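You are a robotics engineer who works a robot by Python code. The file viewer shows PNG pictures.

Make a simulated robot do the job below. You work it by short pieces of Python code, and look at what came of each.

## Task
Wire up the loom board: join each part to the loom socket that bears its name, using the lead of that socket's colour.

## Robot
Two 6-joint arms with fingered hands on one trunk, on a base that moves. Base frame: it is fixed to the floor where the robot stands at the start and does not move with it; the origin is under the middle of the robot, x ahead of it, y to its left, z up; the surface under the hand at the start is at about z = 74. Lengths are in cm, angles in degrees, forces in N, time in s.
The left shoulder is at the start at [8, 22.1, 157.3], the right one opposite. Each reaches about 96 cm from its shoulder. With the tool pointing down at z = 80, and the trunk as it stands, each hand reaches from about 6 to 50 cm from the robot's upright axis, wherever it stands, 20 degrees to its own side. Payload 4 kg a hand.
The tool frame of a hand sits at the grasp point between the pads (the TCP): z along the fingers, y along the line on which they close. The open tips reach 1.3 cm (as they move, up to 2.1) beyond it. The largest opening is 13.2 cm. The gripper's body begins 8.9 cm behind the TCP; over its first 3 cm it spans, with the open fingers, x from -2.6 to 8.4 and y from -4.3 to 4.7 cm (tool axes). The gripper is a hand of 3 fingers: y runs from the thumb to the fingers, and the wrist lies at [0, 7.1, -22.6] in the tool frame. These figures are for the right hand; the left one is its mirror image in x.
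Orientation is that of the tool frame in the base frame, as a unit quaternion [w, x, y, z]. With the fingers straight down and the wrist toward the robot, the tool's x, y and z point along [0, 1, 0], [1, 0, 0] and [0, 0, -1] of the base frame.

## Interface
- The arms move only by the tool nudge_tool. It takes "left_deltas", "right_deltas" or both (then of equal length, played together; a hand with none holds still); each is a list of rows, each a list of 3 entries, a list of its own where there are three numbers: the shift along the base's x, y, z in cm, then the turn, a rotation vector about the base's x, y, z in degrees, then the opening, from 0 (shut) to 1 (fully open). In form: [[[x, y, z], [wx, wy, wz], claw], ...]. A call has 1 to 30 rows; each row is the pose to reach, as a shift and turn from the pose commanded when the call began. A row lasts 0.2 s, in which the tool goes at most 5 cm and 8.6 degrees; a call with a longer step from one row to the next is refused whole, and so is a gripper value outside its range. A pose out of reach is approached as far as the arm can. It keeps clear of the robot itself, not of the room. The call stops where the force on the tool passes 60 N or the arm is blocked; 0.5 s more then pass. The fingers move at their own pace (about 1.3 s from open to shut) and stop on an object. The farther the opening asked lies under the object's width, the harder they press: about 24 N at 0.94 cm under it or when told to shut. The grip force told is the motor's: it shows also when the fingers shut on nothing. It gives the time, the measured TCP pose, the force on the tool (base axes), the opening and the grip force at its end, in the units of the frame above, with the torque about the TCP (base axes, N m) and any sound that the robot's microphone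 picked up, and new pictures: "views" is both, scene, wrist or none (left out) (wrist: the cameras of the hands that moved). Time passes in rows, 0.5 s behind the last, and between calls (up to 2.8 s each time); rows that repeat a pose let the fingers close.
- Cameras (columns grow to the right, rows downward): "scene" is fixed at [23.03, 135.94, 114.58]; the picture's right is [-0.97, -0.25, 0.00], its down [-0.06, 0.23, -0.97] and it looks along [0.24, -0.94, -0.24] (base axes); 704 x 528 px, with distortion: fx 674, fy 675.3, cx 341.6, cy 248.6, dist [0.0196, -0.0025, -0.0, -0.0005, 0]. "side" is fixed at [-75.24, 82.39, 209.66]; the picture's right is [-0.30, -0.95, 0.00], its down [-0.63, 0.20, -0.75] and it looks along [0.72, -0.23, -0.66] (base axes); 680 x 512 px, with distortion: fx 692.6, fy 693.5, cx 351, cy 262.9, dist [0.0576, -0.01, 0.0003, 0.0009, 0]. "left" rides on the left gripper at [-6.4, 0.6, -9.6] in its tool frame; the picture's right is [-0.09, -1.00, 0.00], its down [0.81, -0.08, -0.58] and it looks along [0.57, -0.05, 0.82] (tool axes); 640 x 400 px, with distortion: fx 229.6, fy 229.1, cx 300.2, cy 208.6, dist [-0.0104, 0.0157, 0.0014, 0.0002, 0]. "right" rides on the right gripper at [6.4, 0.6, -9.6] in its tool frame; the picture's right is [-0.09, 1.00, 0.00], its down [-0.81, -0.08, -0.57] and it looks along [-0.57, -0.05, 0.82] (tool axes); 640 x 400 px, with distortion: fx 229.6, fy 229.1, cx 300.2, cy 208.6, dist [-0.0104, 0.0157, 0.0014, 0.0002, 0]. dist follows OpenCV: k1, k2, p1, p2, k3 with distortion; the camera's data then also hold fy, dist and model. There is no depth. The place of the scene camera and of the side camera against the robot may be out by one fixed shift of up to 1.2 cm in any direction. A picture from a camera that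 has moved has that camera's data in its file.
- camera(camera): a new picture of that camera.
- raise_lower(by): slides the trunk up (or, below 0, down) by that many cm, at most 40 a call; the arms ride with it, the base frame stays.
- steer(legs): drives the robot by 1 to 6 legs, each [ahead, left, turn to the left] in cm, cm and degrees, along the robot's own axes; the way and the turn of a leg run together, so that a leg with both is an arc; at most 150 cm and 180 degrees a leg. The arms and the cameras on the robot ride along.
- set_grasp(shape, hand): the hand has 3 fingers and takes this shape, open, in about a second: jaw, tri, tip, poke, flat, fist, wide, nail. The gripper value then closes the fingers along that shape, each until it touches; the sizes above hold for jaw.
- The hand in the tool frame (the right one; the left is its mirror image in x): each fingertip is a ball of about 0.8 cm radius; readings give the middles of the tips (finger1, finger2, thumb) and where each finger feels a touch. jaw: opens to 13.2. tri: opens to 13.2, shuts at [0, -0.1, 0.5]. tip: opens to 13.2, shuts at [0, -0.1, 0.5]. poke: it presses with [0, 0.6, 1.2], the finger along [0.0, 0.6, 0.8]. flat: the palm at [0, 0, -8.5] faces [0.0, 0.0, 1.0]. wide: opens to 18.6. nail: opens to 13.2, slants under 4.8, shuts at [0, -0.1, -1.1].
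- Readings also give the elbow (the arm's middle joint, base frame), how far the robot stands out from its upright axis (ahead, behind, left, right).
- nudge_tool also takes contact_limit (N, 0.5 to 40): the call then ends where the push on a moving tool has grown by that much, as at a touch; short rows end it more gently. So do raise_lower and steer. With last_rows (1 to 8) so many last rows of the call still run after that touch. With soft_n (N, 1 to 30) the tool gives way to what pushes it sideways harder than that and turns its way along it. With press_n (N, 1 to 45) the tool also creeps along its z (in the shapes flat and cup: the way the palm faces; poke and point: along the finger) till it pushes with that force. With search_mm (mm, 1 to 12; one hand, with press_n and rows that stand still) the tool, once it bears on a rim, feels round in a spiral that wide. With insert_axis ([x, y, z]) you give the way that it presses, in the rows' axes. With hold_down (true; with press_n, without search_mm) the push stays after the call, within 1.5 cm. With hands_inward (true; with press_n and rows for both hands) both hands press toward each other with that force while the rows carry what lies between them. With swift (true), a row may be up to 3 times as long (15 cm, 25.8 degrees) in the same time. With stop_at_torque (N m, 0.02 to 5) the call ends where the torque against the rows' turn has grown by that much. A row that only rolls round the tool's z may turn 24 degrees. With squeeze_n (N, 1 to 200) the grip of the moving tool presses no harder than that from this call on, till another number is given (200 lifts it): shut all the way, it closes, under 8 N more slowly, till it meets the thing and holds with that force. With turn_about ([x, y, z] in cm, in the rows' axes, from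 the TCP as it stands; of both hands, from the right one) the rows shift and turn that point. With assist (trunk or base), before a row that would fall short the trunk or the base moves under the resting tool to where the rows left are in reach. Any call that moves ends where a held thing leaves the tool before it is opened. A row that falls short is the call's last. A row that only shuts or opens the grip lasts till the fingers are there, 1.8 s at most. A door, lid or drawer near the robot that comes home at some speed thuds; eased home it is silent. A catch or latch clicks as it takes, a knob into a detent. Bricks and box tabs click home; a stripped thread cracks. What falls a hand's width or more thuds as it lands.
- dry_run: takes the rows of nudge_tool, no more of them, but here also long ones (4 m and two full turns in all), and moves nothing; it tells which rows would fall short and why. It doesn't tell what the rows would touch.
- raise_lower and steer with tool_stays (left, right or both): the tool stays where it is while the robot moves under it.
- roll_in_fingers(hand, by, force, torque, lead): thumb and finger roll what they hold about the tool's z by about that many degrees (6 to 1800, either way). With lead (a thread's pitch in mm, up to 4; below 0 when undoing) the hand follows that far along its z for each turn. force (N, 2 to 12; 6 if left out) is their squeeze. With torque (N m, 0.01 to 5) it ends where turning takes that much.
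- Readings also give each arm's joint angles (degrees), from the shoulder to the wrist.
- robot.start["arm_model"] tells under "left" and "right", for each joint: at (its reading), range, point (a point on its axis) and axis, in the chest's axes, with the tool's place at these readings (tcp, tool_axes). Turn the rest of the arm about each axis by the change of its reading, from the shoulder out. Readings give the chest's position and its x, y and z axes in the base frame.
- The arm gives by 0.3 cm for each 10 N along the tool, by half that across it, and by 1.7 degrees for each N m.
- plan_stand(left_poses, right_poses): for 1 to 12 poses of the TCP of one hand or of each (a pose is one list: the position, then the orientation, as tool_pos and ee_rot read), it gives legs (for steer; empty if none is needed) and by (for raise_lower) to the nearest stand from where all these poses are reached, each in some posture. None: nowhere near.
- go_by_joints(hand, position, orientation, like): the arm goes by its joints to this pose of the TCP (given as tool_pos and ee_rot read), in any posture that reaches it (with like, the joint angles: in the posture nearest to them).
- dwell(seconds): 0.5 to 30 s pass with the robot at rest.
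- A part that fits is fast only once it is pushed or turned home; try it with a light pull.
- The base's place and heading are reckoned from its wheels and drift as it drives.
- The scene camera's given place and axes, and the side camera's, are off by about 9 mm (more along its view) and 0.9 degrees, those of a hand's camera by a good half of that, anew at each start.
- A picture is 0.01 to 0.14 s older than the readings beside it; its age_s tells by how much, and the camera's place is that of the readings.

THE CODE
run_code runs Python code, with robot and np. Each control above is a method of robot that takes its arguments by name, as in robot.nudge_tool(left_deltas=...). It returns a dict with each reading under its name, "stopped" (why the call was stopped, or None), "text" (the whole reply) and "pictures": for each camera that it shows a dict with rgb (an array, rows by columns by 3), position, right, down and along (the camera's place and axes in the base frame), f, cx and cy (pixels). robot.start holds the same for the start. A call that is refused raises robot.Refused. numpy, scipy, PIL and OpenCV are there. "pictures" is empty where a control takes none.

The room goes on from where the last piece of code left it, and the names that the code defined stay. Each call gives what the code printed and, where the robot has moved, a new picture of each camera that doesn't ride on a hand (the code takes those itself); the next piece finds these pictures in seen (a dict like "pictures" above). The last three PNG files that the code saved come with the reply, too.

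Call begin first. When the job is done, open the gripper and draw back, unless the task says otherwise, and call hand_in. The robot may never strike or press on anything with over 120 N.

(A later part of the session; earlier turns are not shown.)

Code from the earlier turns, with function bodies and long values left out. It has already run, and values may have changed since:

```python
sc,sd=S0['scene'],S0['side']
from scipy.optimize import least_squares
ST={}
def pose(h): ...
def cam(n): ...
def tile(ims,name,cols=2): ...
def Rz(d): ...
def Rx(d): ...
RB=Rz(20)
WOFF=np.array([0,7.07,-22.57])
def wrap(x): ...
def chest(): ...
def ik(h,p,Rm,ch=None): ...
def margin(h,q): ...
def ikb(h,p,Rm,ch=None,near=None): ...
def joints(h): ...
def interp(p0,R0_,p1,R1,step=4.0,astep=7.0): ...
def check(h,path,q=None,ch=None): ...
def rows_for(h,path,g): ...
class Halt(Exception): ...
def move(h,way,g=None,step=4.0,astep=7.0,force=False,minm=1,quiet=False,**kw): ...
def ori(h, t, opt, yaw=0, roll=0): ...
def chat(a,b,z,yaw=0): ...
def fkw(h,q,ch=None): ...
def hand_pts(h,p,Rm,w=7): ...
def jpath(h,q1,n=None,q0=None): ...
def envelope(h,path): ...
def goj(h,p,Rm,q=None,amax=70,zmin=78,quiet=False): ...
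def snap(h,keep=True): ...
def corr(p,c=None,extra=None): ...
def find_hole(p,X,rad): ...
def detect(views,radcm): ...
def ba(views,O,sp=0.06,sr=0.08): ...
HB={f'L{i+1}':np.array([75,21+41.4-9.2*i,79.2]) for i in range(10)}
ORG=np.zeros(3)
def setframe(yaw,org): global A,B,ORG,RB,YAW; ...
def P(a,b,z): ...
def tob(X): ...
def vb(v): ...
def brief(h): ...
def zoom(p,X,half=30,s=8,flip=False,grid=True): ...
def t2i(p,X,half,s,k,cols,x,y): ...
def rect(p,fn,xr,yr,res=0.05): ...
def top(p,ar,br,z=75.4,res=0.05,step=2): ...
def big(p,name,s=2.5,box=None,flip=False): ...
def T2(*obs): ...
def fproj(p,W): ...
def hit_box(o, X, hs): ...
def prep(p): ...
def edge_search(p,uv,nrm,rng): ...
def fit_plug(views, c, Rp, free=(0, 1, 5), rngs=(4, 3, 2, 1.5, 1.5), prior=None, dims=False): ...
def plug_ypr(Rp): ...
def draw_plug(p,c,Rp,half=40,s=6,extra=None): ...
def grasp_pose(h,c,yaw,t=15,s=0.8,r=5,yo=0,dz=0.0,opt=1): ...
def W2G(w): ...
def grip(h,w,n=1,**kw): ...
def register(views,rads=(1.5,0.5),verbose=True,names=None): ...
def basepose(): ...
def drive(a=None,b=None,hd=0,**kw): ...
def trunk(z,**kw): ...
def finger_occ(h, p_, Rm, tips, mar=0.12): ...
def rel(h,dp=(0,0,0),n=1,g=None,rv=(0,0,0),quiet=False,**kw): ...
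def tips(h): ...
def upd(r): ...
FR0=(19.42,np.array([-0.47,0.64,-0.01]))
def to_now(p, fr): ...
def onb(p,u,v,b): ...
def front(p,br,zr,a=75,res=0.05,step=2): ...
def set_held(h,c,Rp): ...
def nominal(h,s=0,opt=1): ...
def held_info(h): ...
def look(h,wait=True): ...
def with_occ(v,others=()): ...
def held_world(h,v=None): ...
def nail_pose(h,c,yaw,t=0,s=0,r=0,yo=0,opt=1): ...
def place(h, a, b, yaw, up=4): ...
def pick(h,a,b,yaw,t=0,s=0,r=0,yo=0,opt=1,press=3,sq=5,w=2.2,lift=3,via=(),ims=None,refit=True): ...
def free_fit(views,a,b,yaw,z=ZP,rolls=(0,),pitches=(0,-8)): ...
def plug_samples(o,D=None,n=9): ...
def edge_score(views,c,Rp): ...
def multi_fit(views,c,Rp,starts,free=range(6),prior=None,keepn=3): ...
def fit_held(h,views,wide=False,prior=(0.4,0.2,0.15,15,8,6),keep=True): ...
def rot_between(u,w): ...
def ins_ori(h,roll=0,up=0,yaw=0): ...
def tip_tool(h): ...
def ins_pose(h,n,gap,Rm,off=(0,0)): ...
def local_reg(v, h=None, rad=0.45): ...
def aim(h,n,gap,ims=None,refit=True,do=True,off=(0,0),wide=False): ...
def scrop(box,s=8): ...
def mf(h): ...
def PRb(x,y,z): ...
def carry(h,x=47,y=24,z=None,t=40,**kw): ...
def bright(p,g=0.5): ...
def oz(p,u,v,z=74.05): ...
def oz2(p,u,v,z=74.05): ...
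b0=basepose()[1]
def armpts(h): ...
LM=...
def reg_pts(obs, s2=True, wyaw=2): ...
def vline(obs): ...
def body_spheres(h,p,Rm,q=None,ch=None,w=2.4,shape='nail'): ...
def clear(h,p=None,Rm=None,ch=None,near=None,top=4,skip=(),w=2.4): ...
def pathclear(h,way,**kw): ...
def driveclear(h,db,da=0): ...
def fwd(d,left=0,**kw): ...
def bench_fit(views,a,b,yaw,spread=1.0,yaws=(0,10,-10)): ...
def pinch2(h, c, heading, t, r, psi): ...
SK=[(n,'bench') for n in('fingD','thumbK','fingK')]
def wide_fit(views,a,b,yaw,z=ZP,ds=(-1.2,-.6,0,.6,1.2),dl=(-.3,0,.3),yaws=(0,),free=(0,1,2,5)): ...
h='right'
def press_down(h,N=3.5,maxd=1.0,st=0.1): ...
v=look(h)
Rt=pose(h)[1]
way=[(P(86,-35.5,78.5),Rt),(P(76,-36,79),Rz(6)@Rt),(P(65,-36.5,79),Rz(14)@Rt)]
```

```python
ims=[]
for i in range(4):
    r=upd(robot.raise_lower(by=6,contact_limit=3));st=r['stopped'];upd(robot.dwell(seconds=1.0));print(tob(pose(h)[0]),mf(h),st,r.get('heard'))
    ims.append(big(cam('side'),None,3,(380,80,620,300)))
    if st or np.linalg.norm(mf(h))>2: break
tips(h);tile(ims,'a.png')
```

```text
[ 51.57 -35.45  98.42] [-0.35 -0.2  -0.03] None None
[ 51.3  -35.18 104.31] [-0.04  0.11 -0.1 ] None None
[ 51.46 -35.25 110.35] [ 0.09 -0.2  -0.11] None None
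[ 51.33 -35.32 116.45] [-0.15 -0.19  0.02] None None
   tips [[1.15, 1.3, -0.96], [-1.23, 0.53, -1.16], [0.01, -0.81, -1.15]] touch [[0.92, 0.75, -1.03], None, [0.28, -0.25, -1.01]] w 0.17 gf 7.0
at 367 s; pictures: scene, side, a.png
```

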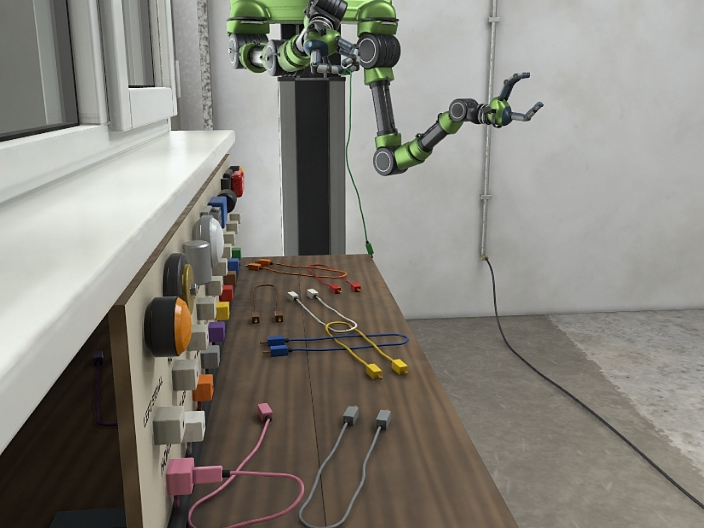

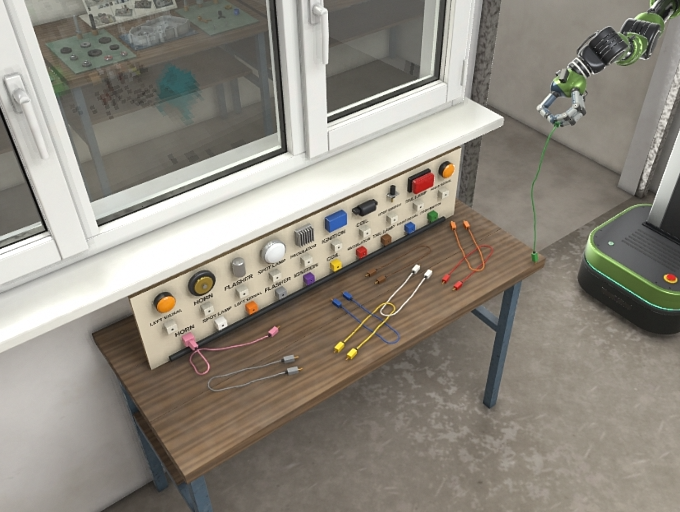

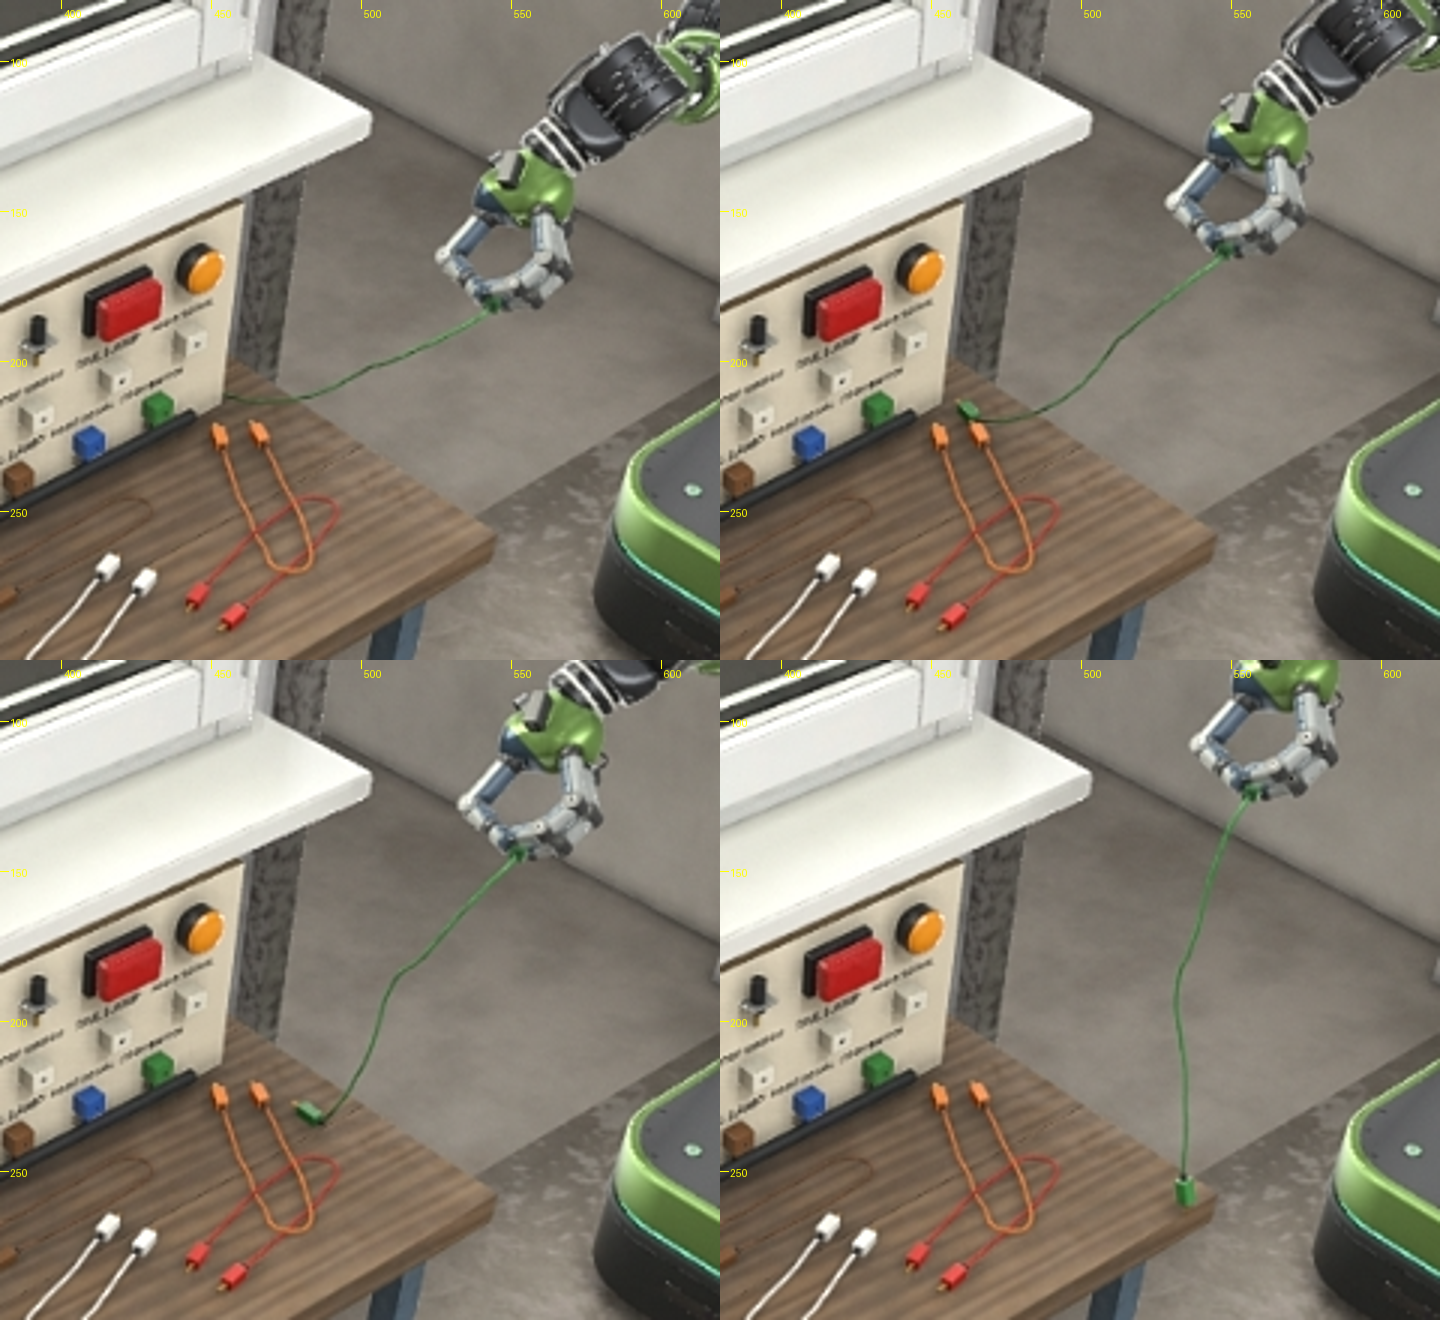

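```python
def c3(x,y): return (100+x/3-.5+.17,170+y/3-.5+.17)
def c5(x,y): return (380+x/5-.5,120+y/5-.5)
def c4(x,y): return (x/4-.5,230+y/4-.5)
pts=[(HB['U1'],c3(217,474)),(HB['U2'],c3(328,419)),(HB['U3'],c3(433,369)),(HB['U4'],c3(532,320)),(HB['U5'],c3(626,275)),(HB['U6'],c3(716,231)),(HB['U7'],c3(801,187)),(HB['L1'],c3(272,516)),(HB['L2'],c3(371,465)),(HB['L3'],c3(461,417)),(HB['L4'],c3(549,373)),(HB['L5'],c3(634,328)),(HB['L6'],c3(713,289)),(HB['L7'],c3(791,250)),
(HB['U10'],c5(328,373)),(HB['U9'],c5(203,436)),(HB['U8'],c5(72,498)),(HB['L10'],c5(272,485)),(HB['L9'],c5(157,544)),((45.9,-38.25,74.03),c5(828,692)),((77,-31,74.03),c5(371,473)),((77,-31,98.9),c5(407,139)),((98,80,74.03),c4(369,414)),((77,73,98.9),c4(521,273)),((77,73,74.03),c4(607,557)),((45.9,80,74.03),(174,478))]
def board_cam(p,fr):
    y0,o0=fr;M=Rz(y0).T;q={k:v for k,v in p.items() if k not in('rgb','lab')};q['position']=M@(np.array(p['position'])-o0)
    for k in('right','down','along'): q[k]=M@np.array(p[k])
    return q
def cal_cam(pb,pts):
    X=np.array([a for a,b in pts],float);uv=np.array([b for a,b in pts])
    s=least_squares(lambda x:np.concatenate([((fproj(corr(pb,x),X)-uv)/0.5).ravel(),x/1.5]),np.zeros(6),loss='soft_l1')
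    print(s.x,(s.fun[:-6]*.5).round(1));return corr(pb,s.x)
FIX={'side':cal_cam(board_cam(sd,FR0),pts)}
def fixed(n,rgb=None):
    q=dict(FIX[n]);q['rgb']=cam(n)['rgb'] if rgb is None else rgb;q['position']=ORG+RB@q['position']
    for k in('right','down','along'): q[k]=RB@q[k]
    return q
top(fixed('side'),(42,80),(-42,84),74.6,0.08,4).save('a.png')
```

```text
[ 0.66  0.01  0.6  -0.31 -0.02  0.28] [ 0.1  0.2 -0.   0.5 -0.1  0.  -0.1  0.2  0.  -0.2 -0.1 -0.2  0.1  0.5 -0.2 -1.1 -0.9 -0.4 -0.1 -0.  -0.  -0.2 -0.3  0.6  0.2  0.  -0.1  0.  -0.
 -0.  -0.  -0.4  0.1  0.   0.5  0.5  0.7  0.3 -0.3 -1.9 -0.1  0.3  0.8 -0.2 -0.3 -0.2  0.1  0.4 -0.1  0.5  8.9 -5.4]
at 368 s; pictures: a.png
```

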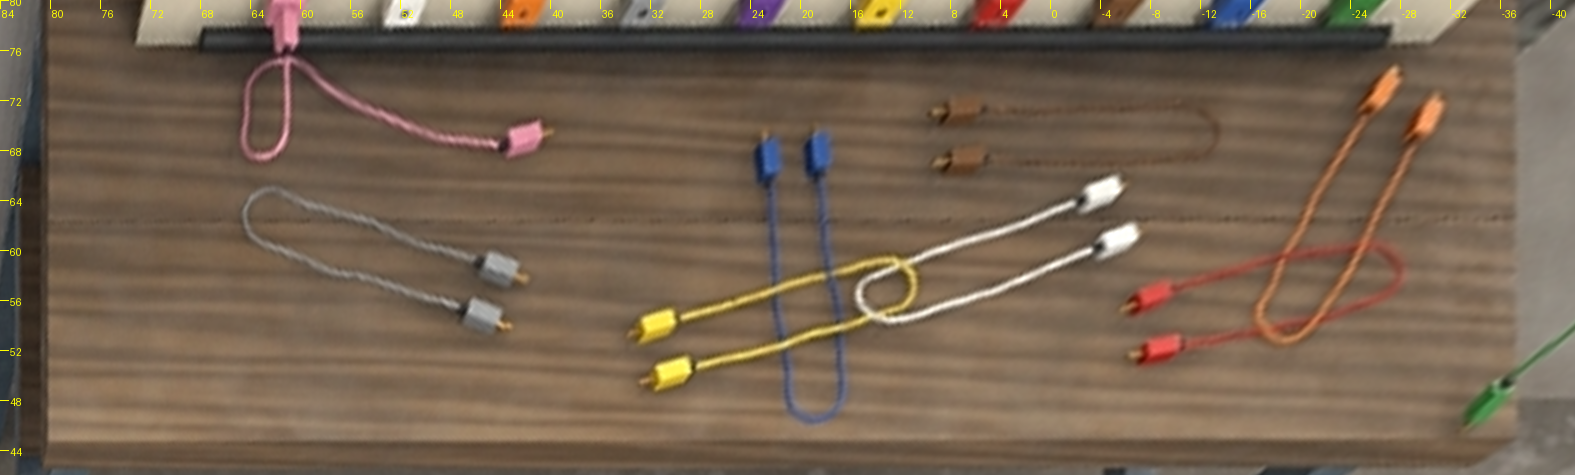

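```python
upd(robot.raise_lower(by=5,contact_limit=5))
p0=tob(pose(h)[0]);Rh=ori('right',50,1,92,15)
move(h,(P(58,p0[1]-1,p0[2]),Rh),step=1.0,astep=3,quiet=True);tips(h)
print(driveclear(h,52))
fwd(52);tips(h)
upd(robot.dwell(seconds=2))
print(tob(pose(h)[0]),basepose())
vs_=fixed('side');big(vs_,'a.png',3,(300,60,620,360))
```

```text
tips [[1.23, 1.45, -1.02], [-1.23, 0.53, -1.16], [0.01, -0.81, -1.15]] touch [[0.88, 0.78, -0.96], None, [0.29, -0.28, -1.14]] w 0.17 gf 7.4
[(('shoulder', 'post'), 13.8), (('yaw', 'post'), 13.8), (('upper', 'post'), 17.1), (('shoulder', 'wall'), 17.3), (('upper', 'window'), 17.4)]
base [ 52.8 -77.9  90.2] None F [-0.18  0.38  0.6 ] {'sh': array([ 75. , -69.9, 129.6]), 'el': array([ 64.7, -34. , 125. ]), 'wr': array([ 55.4,  -3. , 137.1]), 'tcp': array([ 58.1,  14.5, 121.3])}
   tips [[1.23, 1.45, -1.02], [-1.23, 0.53, -1.16], [0.06, -0.95, -1.18]] touch [[0.89, 0.96, -1.13], None, [0.28, -0.27, -1.16]] w 0.28 gf 7.5
[ 58.05  14.4  121.35] (np.float64(52.76477493946108), np.float64(-77.89358645402041), np.float64(90.16870820403145))
at 388 s; pictures: scene, side, a.png
```

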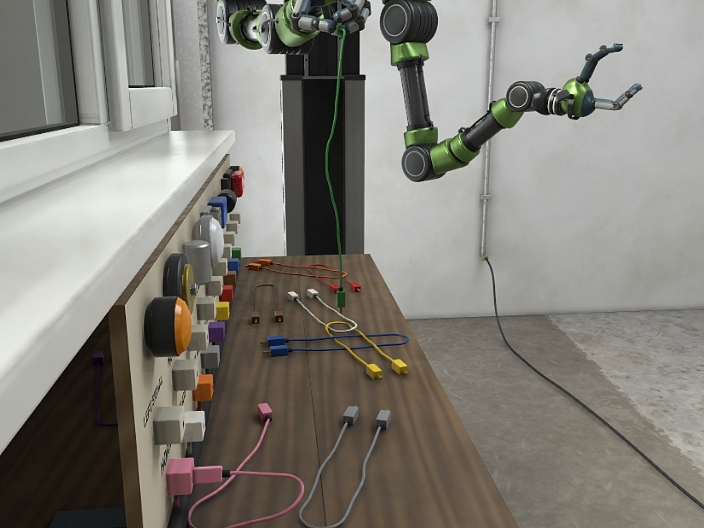

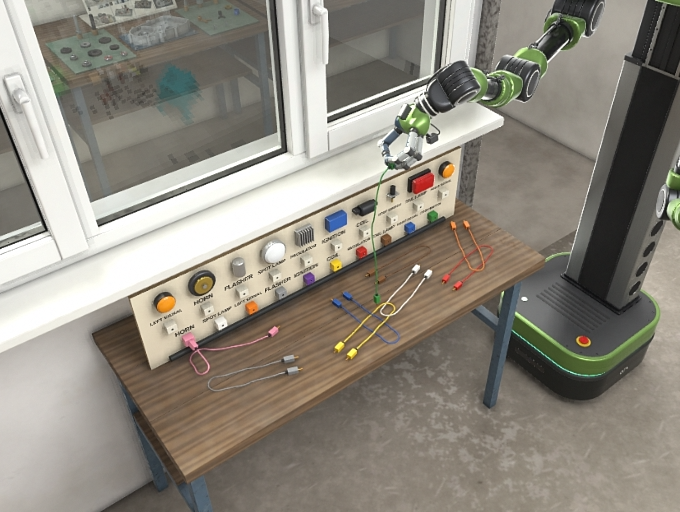

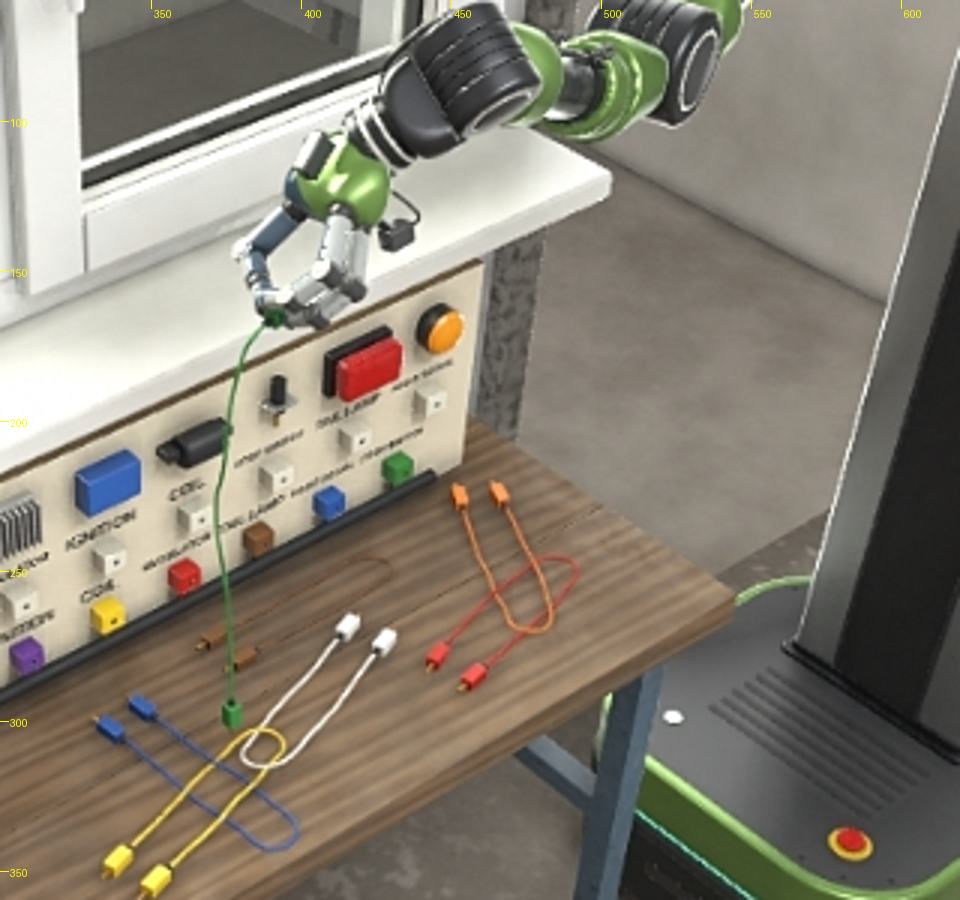

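```python
R1=ori('right',50,1,92,15);R2=ori('right',43,1,90,13)
way=[(P(64.5,12,119),R1),(P(65,11,115),R1),(P(65,4,105),R1),(P(65,-5,93),R1),(P(65,-13,83),R2),(P(65,-16.5,77.5),R2)]
cur=pose(h);path=[]
for w_ in way: path+=interp(*cur,*w_);cur=w_
print(check(h,path),pathclear(h,way,skip=SK))
move(h,way,step=1.2,astep=3,contact_limit=6);tips(h)
v=look(h);big(v,'a.png',2)
top(fixed('side'),(42,80),(-42,44),74.6,0.06,4).save('b.png')
```

```text
(np.float64(26.4), np.float64(10.5), array([-19.03,   3.33,   0.  ,  97.67, -41.04, -78.8 , -50.22])) [(('elbow', 'sill'), 0.5), (('thumbK', 'parts'), 0.8), (('upper', 'sill'), 1.7), (('palm', 'parts'), 1.9)]
right t 414.4 pos [ 65.02 -16.27  77.43] F [ 0.54  1.51 -0.3 ] w 0.23 gf 7.4 q [-18.7, 3.4, 0.0, 97.4, -40.9, -78.6, -50.5] stopped None
   tips [[1.27, 1.36, -1.1], [-1.23, 0.53, -1.16], [0.06, -0.95, -1.18]] touch [[0.86, 0.78, -1.04], None, [0.32, -0.25, -1.1]] w 0.23 gf 7.4
at 415 s; pictures: scene, side, a.png, b.png
```

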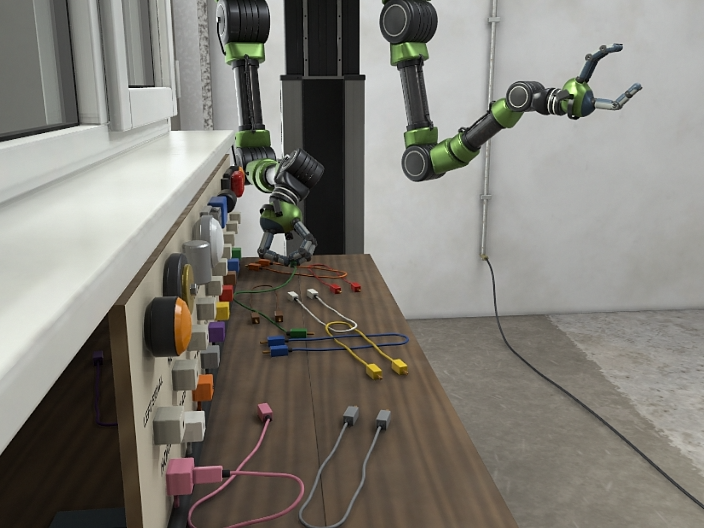

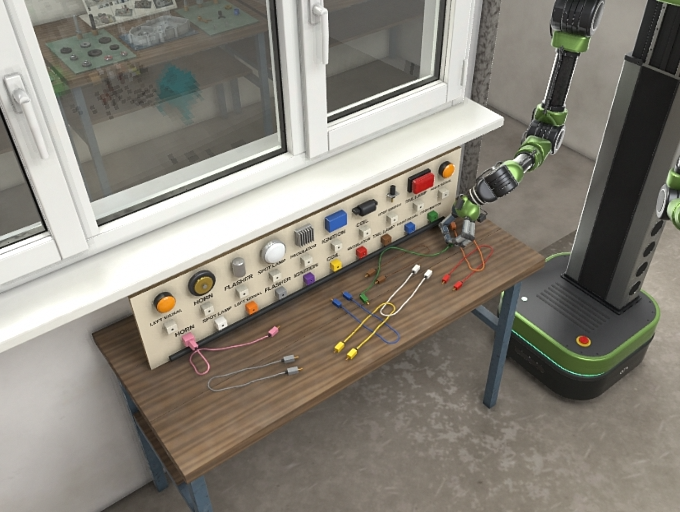

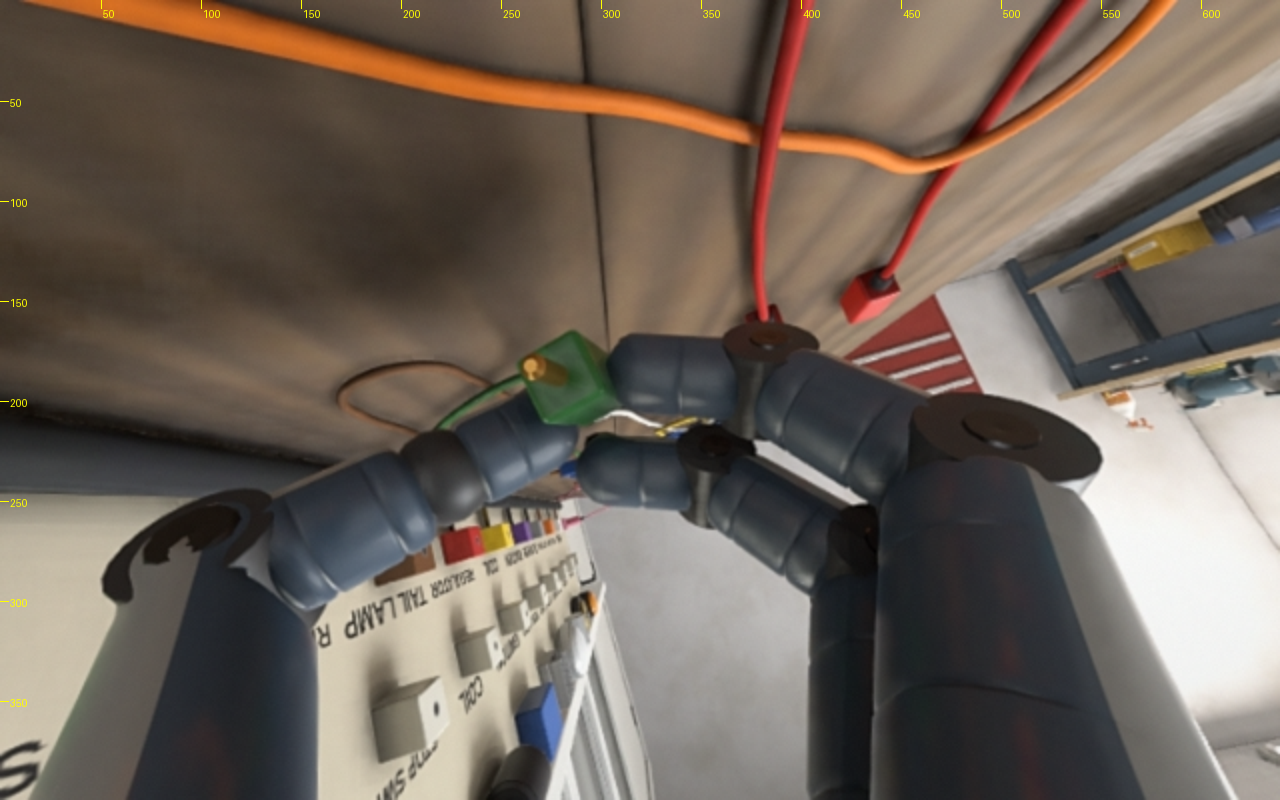

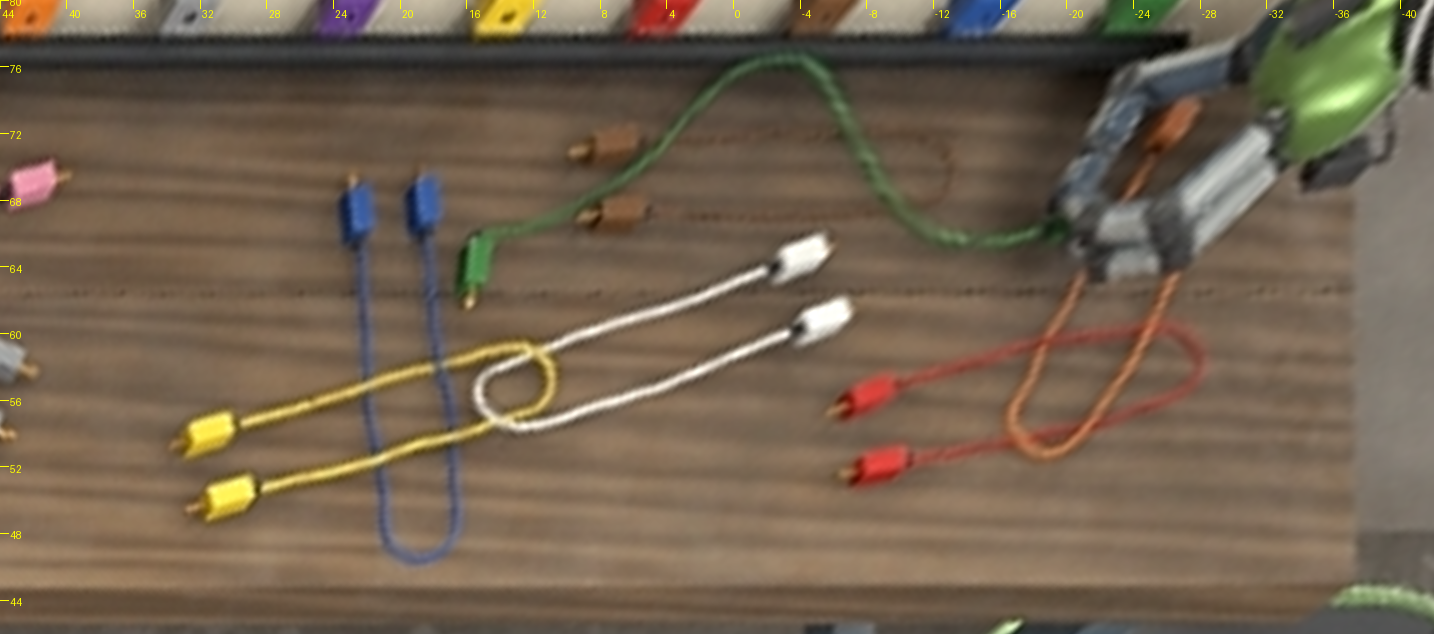

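```python
rel(h,(0,0,-3.0),15,contact_limit=2)
grip(h,2.6);rel(h,(0,0,5),4,contact_limit=6)
_move0=move
def move(h,way,minc=0.6,skip=None,**kw):
    if isinstance(way,tuple): way=[way]
    cur=pose(h);w2=[]
    for p,Rm in way:
        cur=(cur[0] if p is None else np.array(p,float),cur[1] if Rm is None else Rm);w2.append(cur)
    if minc is not None:
        skip=SK if skip is None else skip;w=max(2.4,ST[h+'_width'],13.2*(kw.get('g') or 0))
        now=dict(clear(h,top=30,skip=skip,w=w))
        try: pc=pathclear(h,w2,skip=skip,w=w)
        except Exception as ex: raise Halt(f'path not in reach ({ex})')
        bad=[(k,v) for k,v in pc if v<minc and v<now.get(k,99)-0.15]
        if bad: raise Halt(f'clearance {bad}')
    return _move0(h,w2,**kw)
move(h,(P(60,-18,92),ori('right',50,1,95,10)),quiet=True)
top(fixed('side'),(42,80),(-42,44),74.6,0.06,4).save('b.png')
print(clear(h),driveclear(h,-64))
```

```text
right t 419.0 pos [ 65.   -16.33  74.7 ] F [-0.3   0.64  0.6 ] w 0.24 gf 8.9 q [-18.7, 3.2, 0.0, 93.1, -41.6, -75.1, -47.4] stopped stopped in row 15 (right hand): the force on the tool changed by as much as was asked; the commanded pose now lies on the row's line, as far along as the tool got
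right t 423.1 pos [ 64.97 -16.34  79.57] F [ 0.06 -0.13 -0.2 ] w 2.53 gf 0.0 q [-18.8, 3.8, 0.0, 100.7, -40.5, -81.4, -52.8] stopped None
[(('thumbK', 'parts'), 5.7), (('fore', 'sill'), 6.8), (('palm', 'parts'), 7.0), (('thumbK', 'board'), 9.2)] [(('thumbK', 'parts'), 5.7), (('fore', 'sill'), 6.8), (('palm', 'parts'), 7.0), (('thumbK', 'board'), 9.2), (('thumbK', 'socks'), 9.4)]
at 424 s; pictures: scene, side, b.png
```

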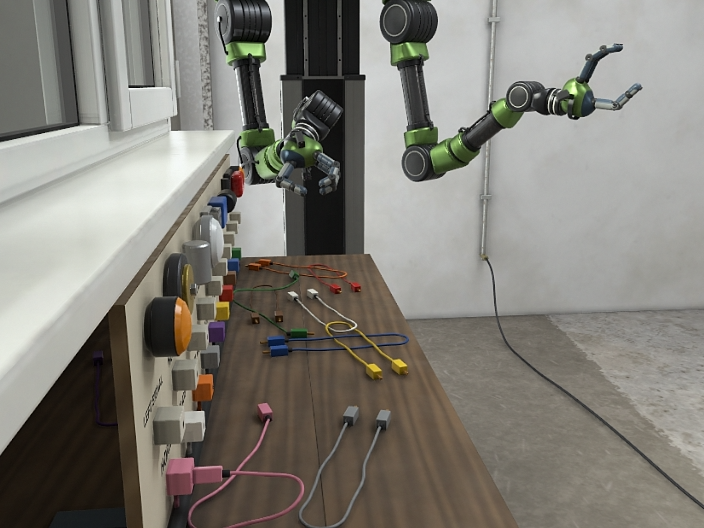

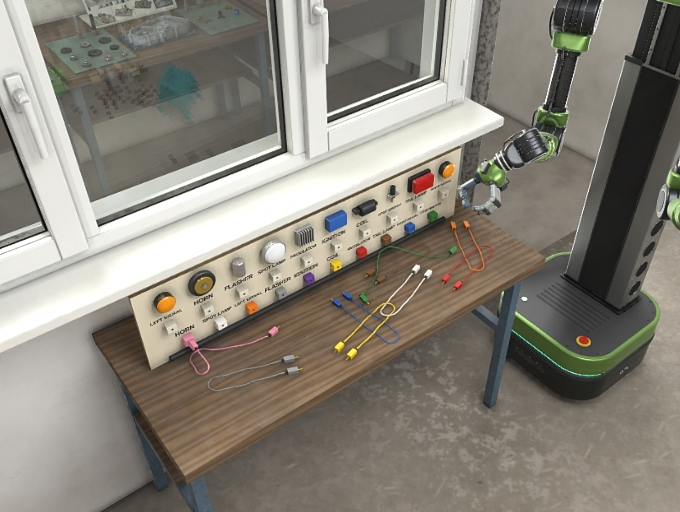

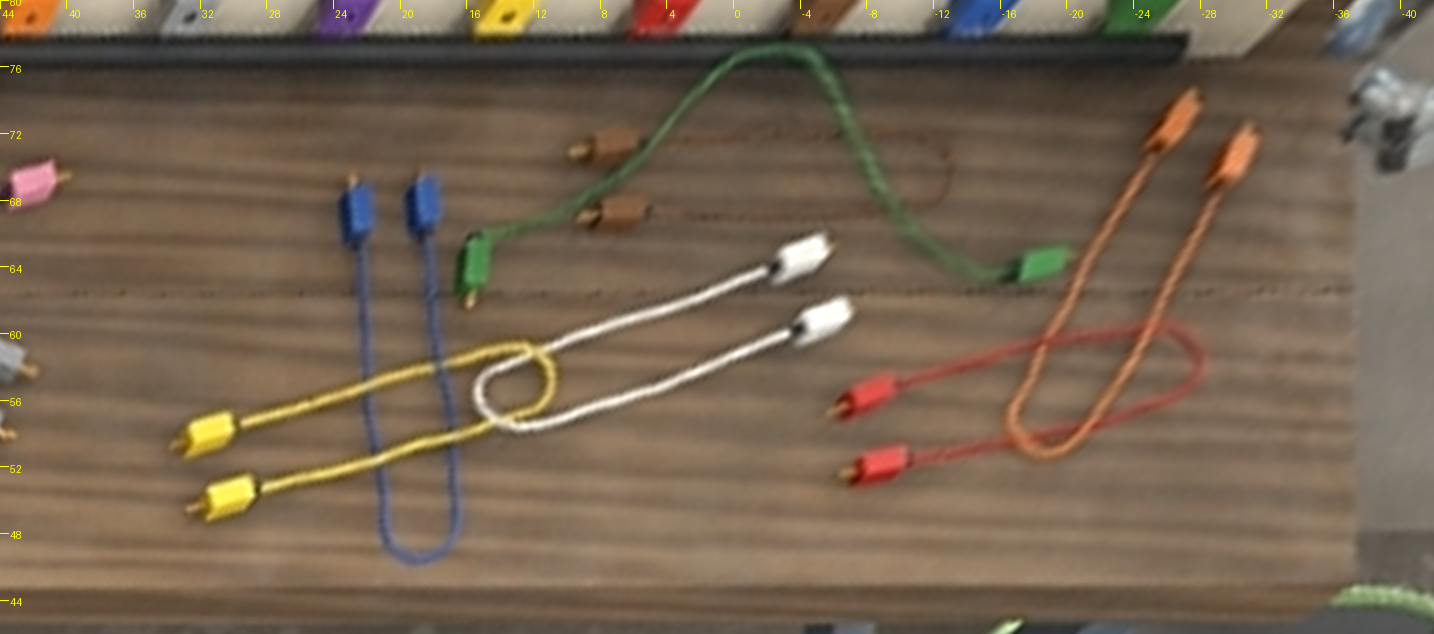

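```python
fwd(-51)
move(h,(P(55,-48,96),ori('right',45,1,55,0)),g=0.6,quiet=True)
v=look(h);register([v],rads=(1.8,0.8,0.5));big(v,'a.png',2)
grip(h,2.4)
b0=basepose()[1];print(basepose())
Rt=ori('right',54,1,90,19)
move(h,(P(56,b0+76,108),Rz(14)@Rt),quiet=True)
trunk(112)
move(h,(P(56,b0+92.5,99),Rz(14)@Rt),quiet=True)
trunk(91.5);print(armpts(h),clear(h))
```

```text
base [  53.4 -127.8   89.8] None F [-0.23 -0.34  0.4 ] {'sh': array([  75.3, -120.3,  129.7]), 'el': array([  72. , -113. ,   92.7]), 'wr': array([ 57.5, -85.5, 107.5]), 'tcp': array([ 60.4, -67.8,  92.1])}
Traceback (most recent call last):
  File "code70", line 3, in <module>
    move(h,(P(55,-48,96),ori('right',45,1,55,0)),g=0.6,quiet=True)
    ~~~~^^^^^^^^^^^^^^^^^^^^^^^^^^^^^^^^^^^^^^^^^^^^^^^^^^^^^^^^^^
  File "code69", line 17, in move
    return _move0(h,w2,**kw)
  File "code7", line 70, in move
    if (m<minm or j>45) and not force: raise Halt(f'path bad: margin {m} jump {j} q {q}')
                                       ^^^^^^^^^^^^^^^^^^^^^^^^^^^^^^^^^^^^^^^^^^^^^^^^^^
Halt: path bad: margin -99 jump 0 q [ -29.63   53.09    0.     45.17  -56.8  -108.51  -28.35]
at 435 s; pictures: scene, side
```

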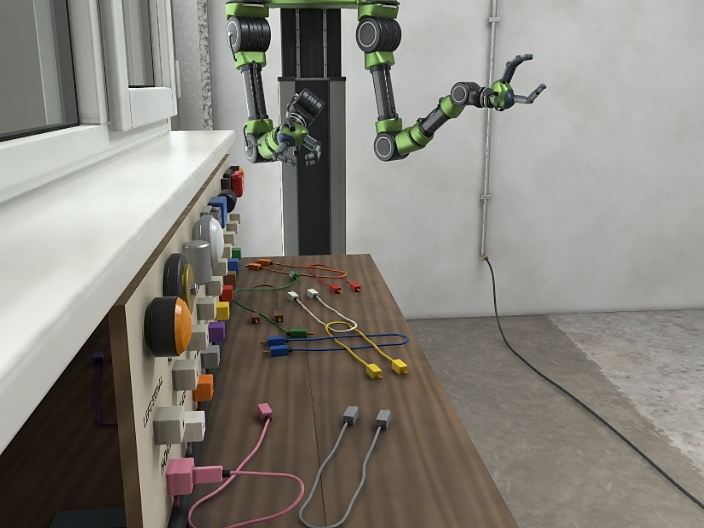

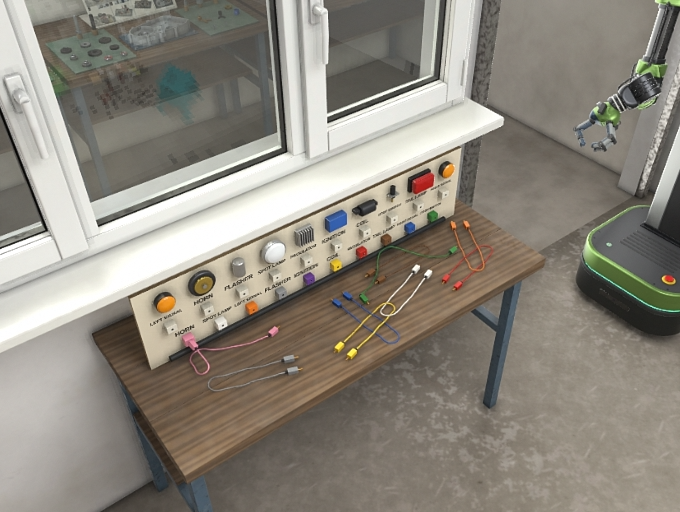

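```python
b0=basepose()[1]
Rt=ori('right',54,1,90,19)
move(h,(P(58,b0+72,108),Rz(12)@Rt),quiet=True,g=0.6)
trunk(112)
move(h,(P(66,b0+80,97),ori('right',50,1,90,0)),quiet=True)
v=look(h);big(v,'a.png',2)
print(fproj(v,np.array([P(*LM[k]) for k in('bb','bf','ff','tf')]))*2+.5)
```

```text
[[-123.04  -22.19]
 [1023.36 -128.49]
 [ 411.8    87.7 ]
 [ 425.84  473.74]]
at 442 s; pictures: scene, side, a.png
```

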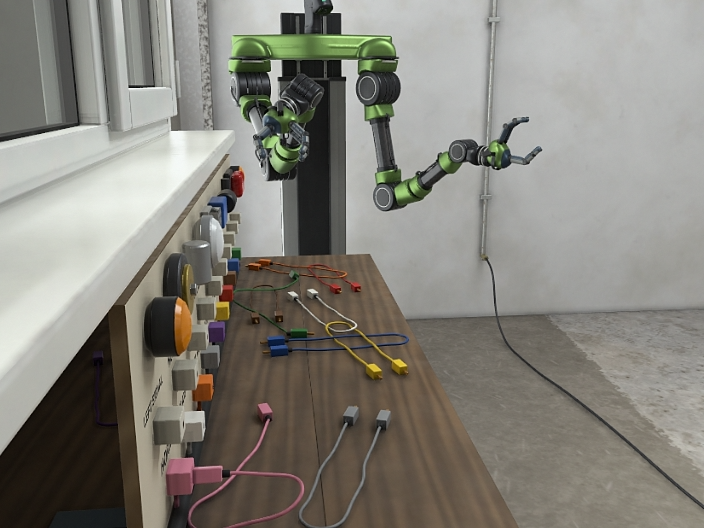

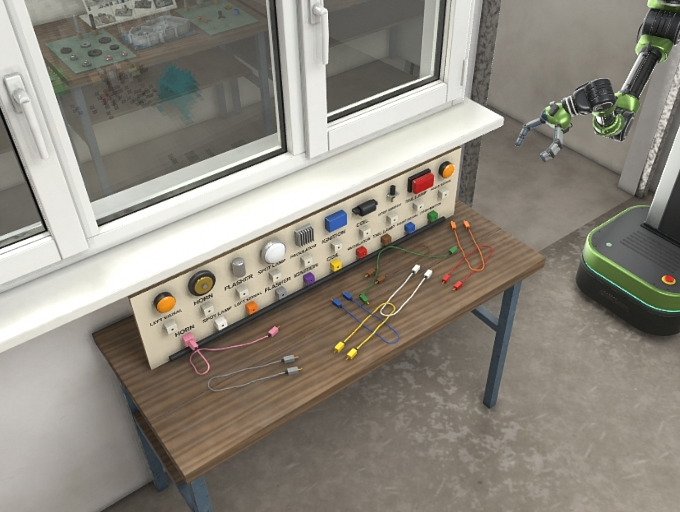

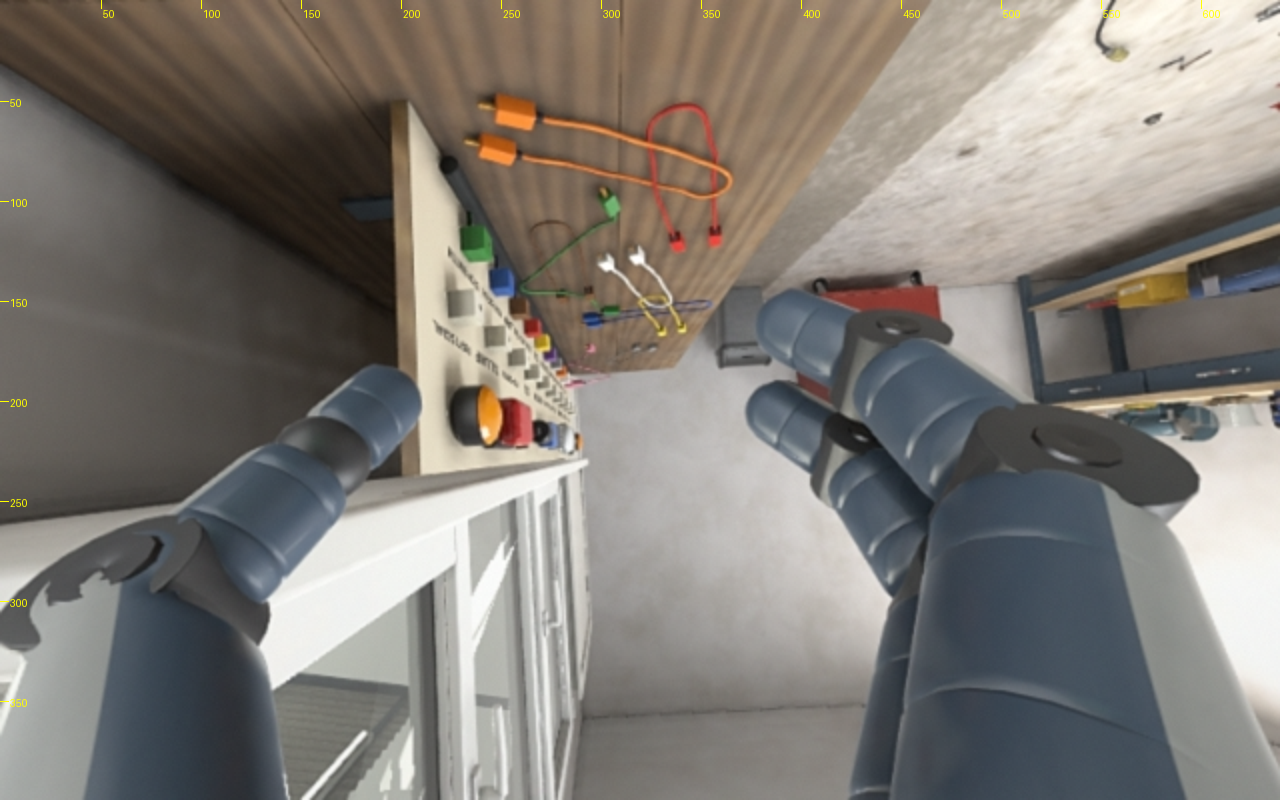

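```python
reg_pts([(v,LM['ff'],409,101),(v,LM['tf'],421,474),(v,(88,-19.6,74.03),342,198),(v,(45.9,80,74.03),675,368)])
print(basepose(),oz2(v,925,0),oz2(v,0,66))
grip(h,2.4)
b0=basepose()[1]
move(h,(P(58,-37,98.5),Rz(12)@Rt),quiet=True)
print(armpts(h))
trunk(91.5);print(armpts(h),clear(h))
a0=basepose()[0];fwd(0,-(62.7-a0))
p0=tob(pose(h)[0]);b0=basepose()[1]
```

```text
reg -0.53 [0.71 0.92 0.  ] res px [-0.6 -0.5  0.1 -0.1  2.5  3.4 -0.5 -0.3]
(np.float64(53.57611871431961), np.float64(-128.97407526064634), np.float64(90.29973231029811)) [ 45.66 -34.28  73.99] [ 98.24 -34.87  73.99]
{'sh': array([  75.4, -121. ,  112.3]), 'el': array([ 67. , -86.1, 100.2]), 'wr': array([ 59.6, -54.9, 113.6]), 'tcp': array([ 58. , -36.7,  98.5])}
{'sh': array([  75.4, -121. ,   91. ]), 'el': array([ 67.2, -86.2,  79.6]), 'wr': array([ 59.5, -54.9,  92.6]), 'tcp': array([ 57.9, -36.8,  77.6])} [(('thumbK', 'bench'), 2.8), (('fingD', 'bench'), 4.1), (('fingK', 'bench'), 6.6), (('prox', 'bench'), 8.2)]
base [  62.  -129.2   90.3] None F [ 0.09 -0.35  0.4 ] {'sh': array([  84.3, -121. ,   91.1]), 'el': array([ 75.8, -86.1,  79.3]), 'wr': array([ 68.3, -54.9,  92.5]), 'tcp': array([ 66.7, -36.7,  77.5])}
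at 450 s; pictures: scene, side
```

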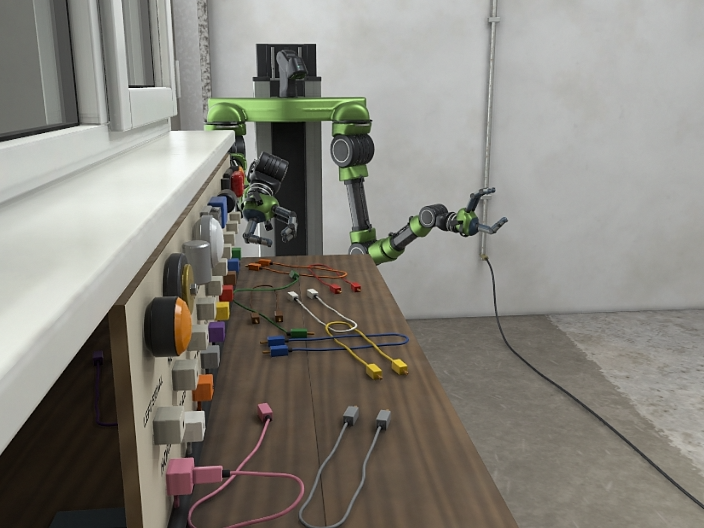

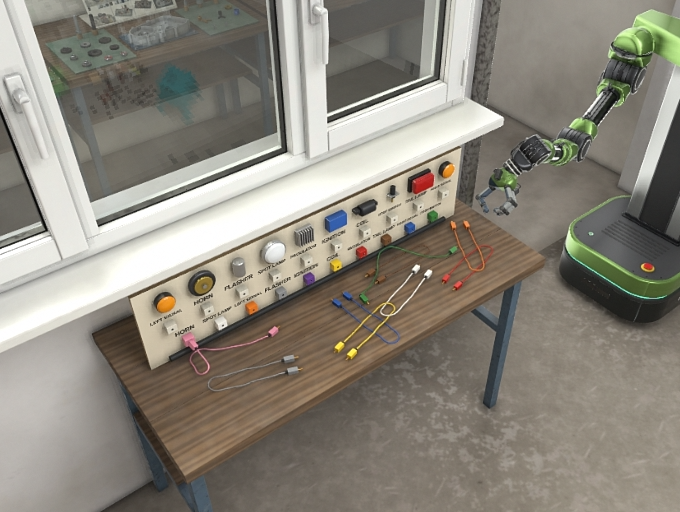

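```python
fwd(0,-0.7)
b0=basepose()[1]
Rt=ori('right',55,1,90,23)
sh=armpts(h)['sh']
Wt=P(87.4,sh[1]+70.2,92.0);tg=Wt-Rt@WOFF;print(tob(tg))
way=[(P(76,-36,77.8),Rz(6)@Rt),(P(86.5,-35.5,77.6),Rt),(P(88.3,-35,77.5),Rt),(tg,Rt)]
print(pathclear(h,way))
move(h,way,step=1.2,astep=3,contact_limit=6,quiet=True)
print(armpts(h),driveclear(h,56))
v=look(h);big(bright(v,0.7),'a.png',2)
```

```text
base [  62.5 -128.7   90.6] None F [-0.18  1.01  0.1 ] {'sh': array([  85.1, -121. ,   91. ]), 'el': array([ 76.5, -86. ,  79.4]), 'wr': array([ 69.3, -54.9,  92.6]), 'tcp': array([ 67.6, -36.7,  77.5])}
[ 88.85 -32.31  77.32]
[(('thumbK', 'bench'), 2.0), (('thumbK', 'wall'), 2.4), (('wrist', 'post'), 2.9), (('palm', 'wall'), 3.1)]
{'sh': array([  85. , -120.9,   91. ]), 'el': array([ 86.2, -84.4,  82.4]), 'wr': array([ 87.2, -50.8,  91.8]), 'tcp': array([ 88.7, -32.2,  77.2])} [(('elbow', 'board'), 0.8), (('cam', 'bench'), 1.6), (('thumbK', 'bench'), 1.9), (('elbow', 'post'), 2.3), (('fore', 'board'), 2.5)]
at 461 s; pictures: scene, side, a.png
```

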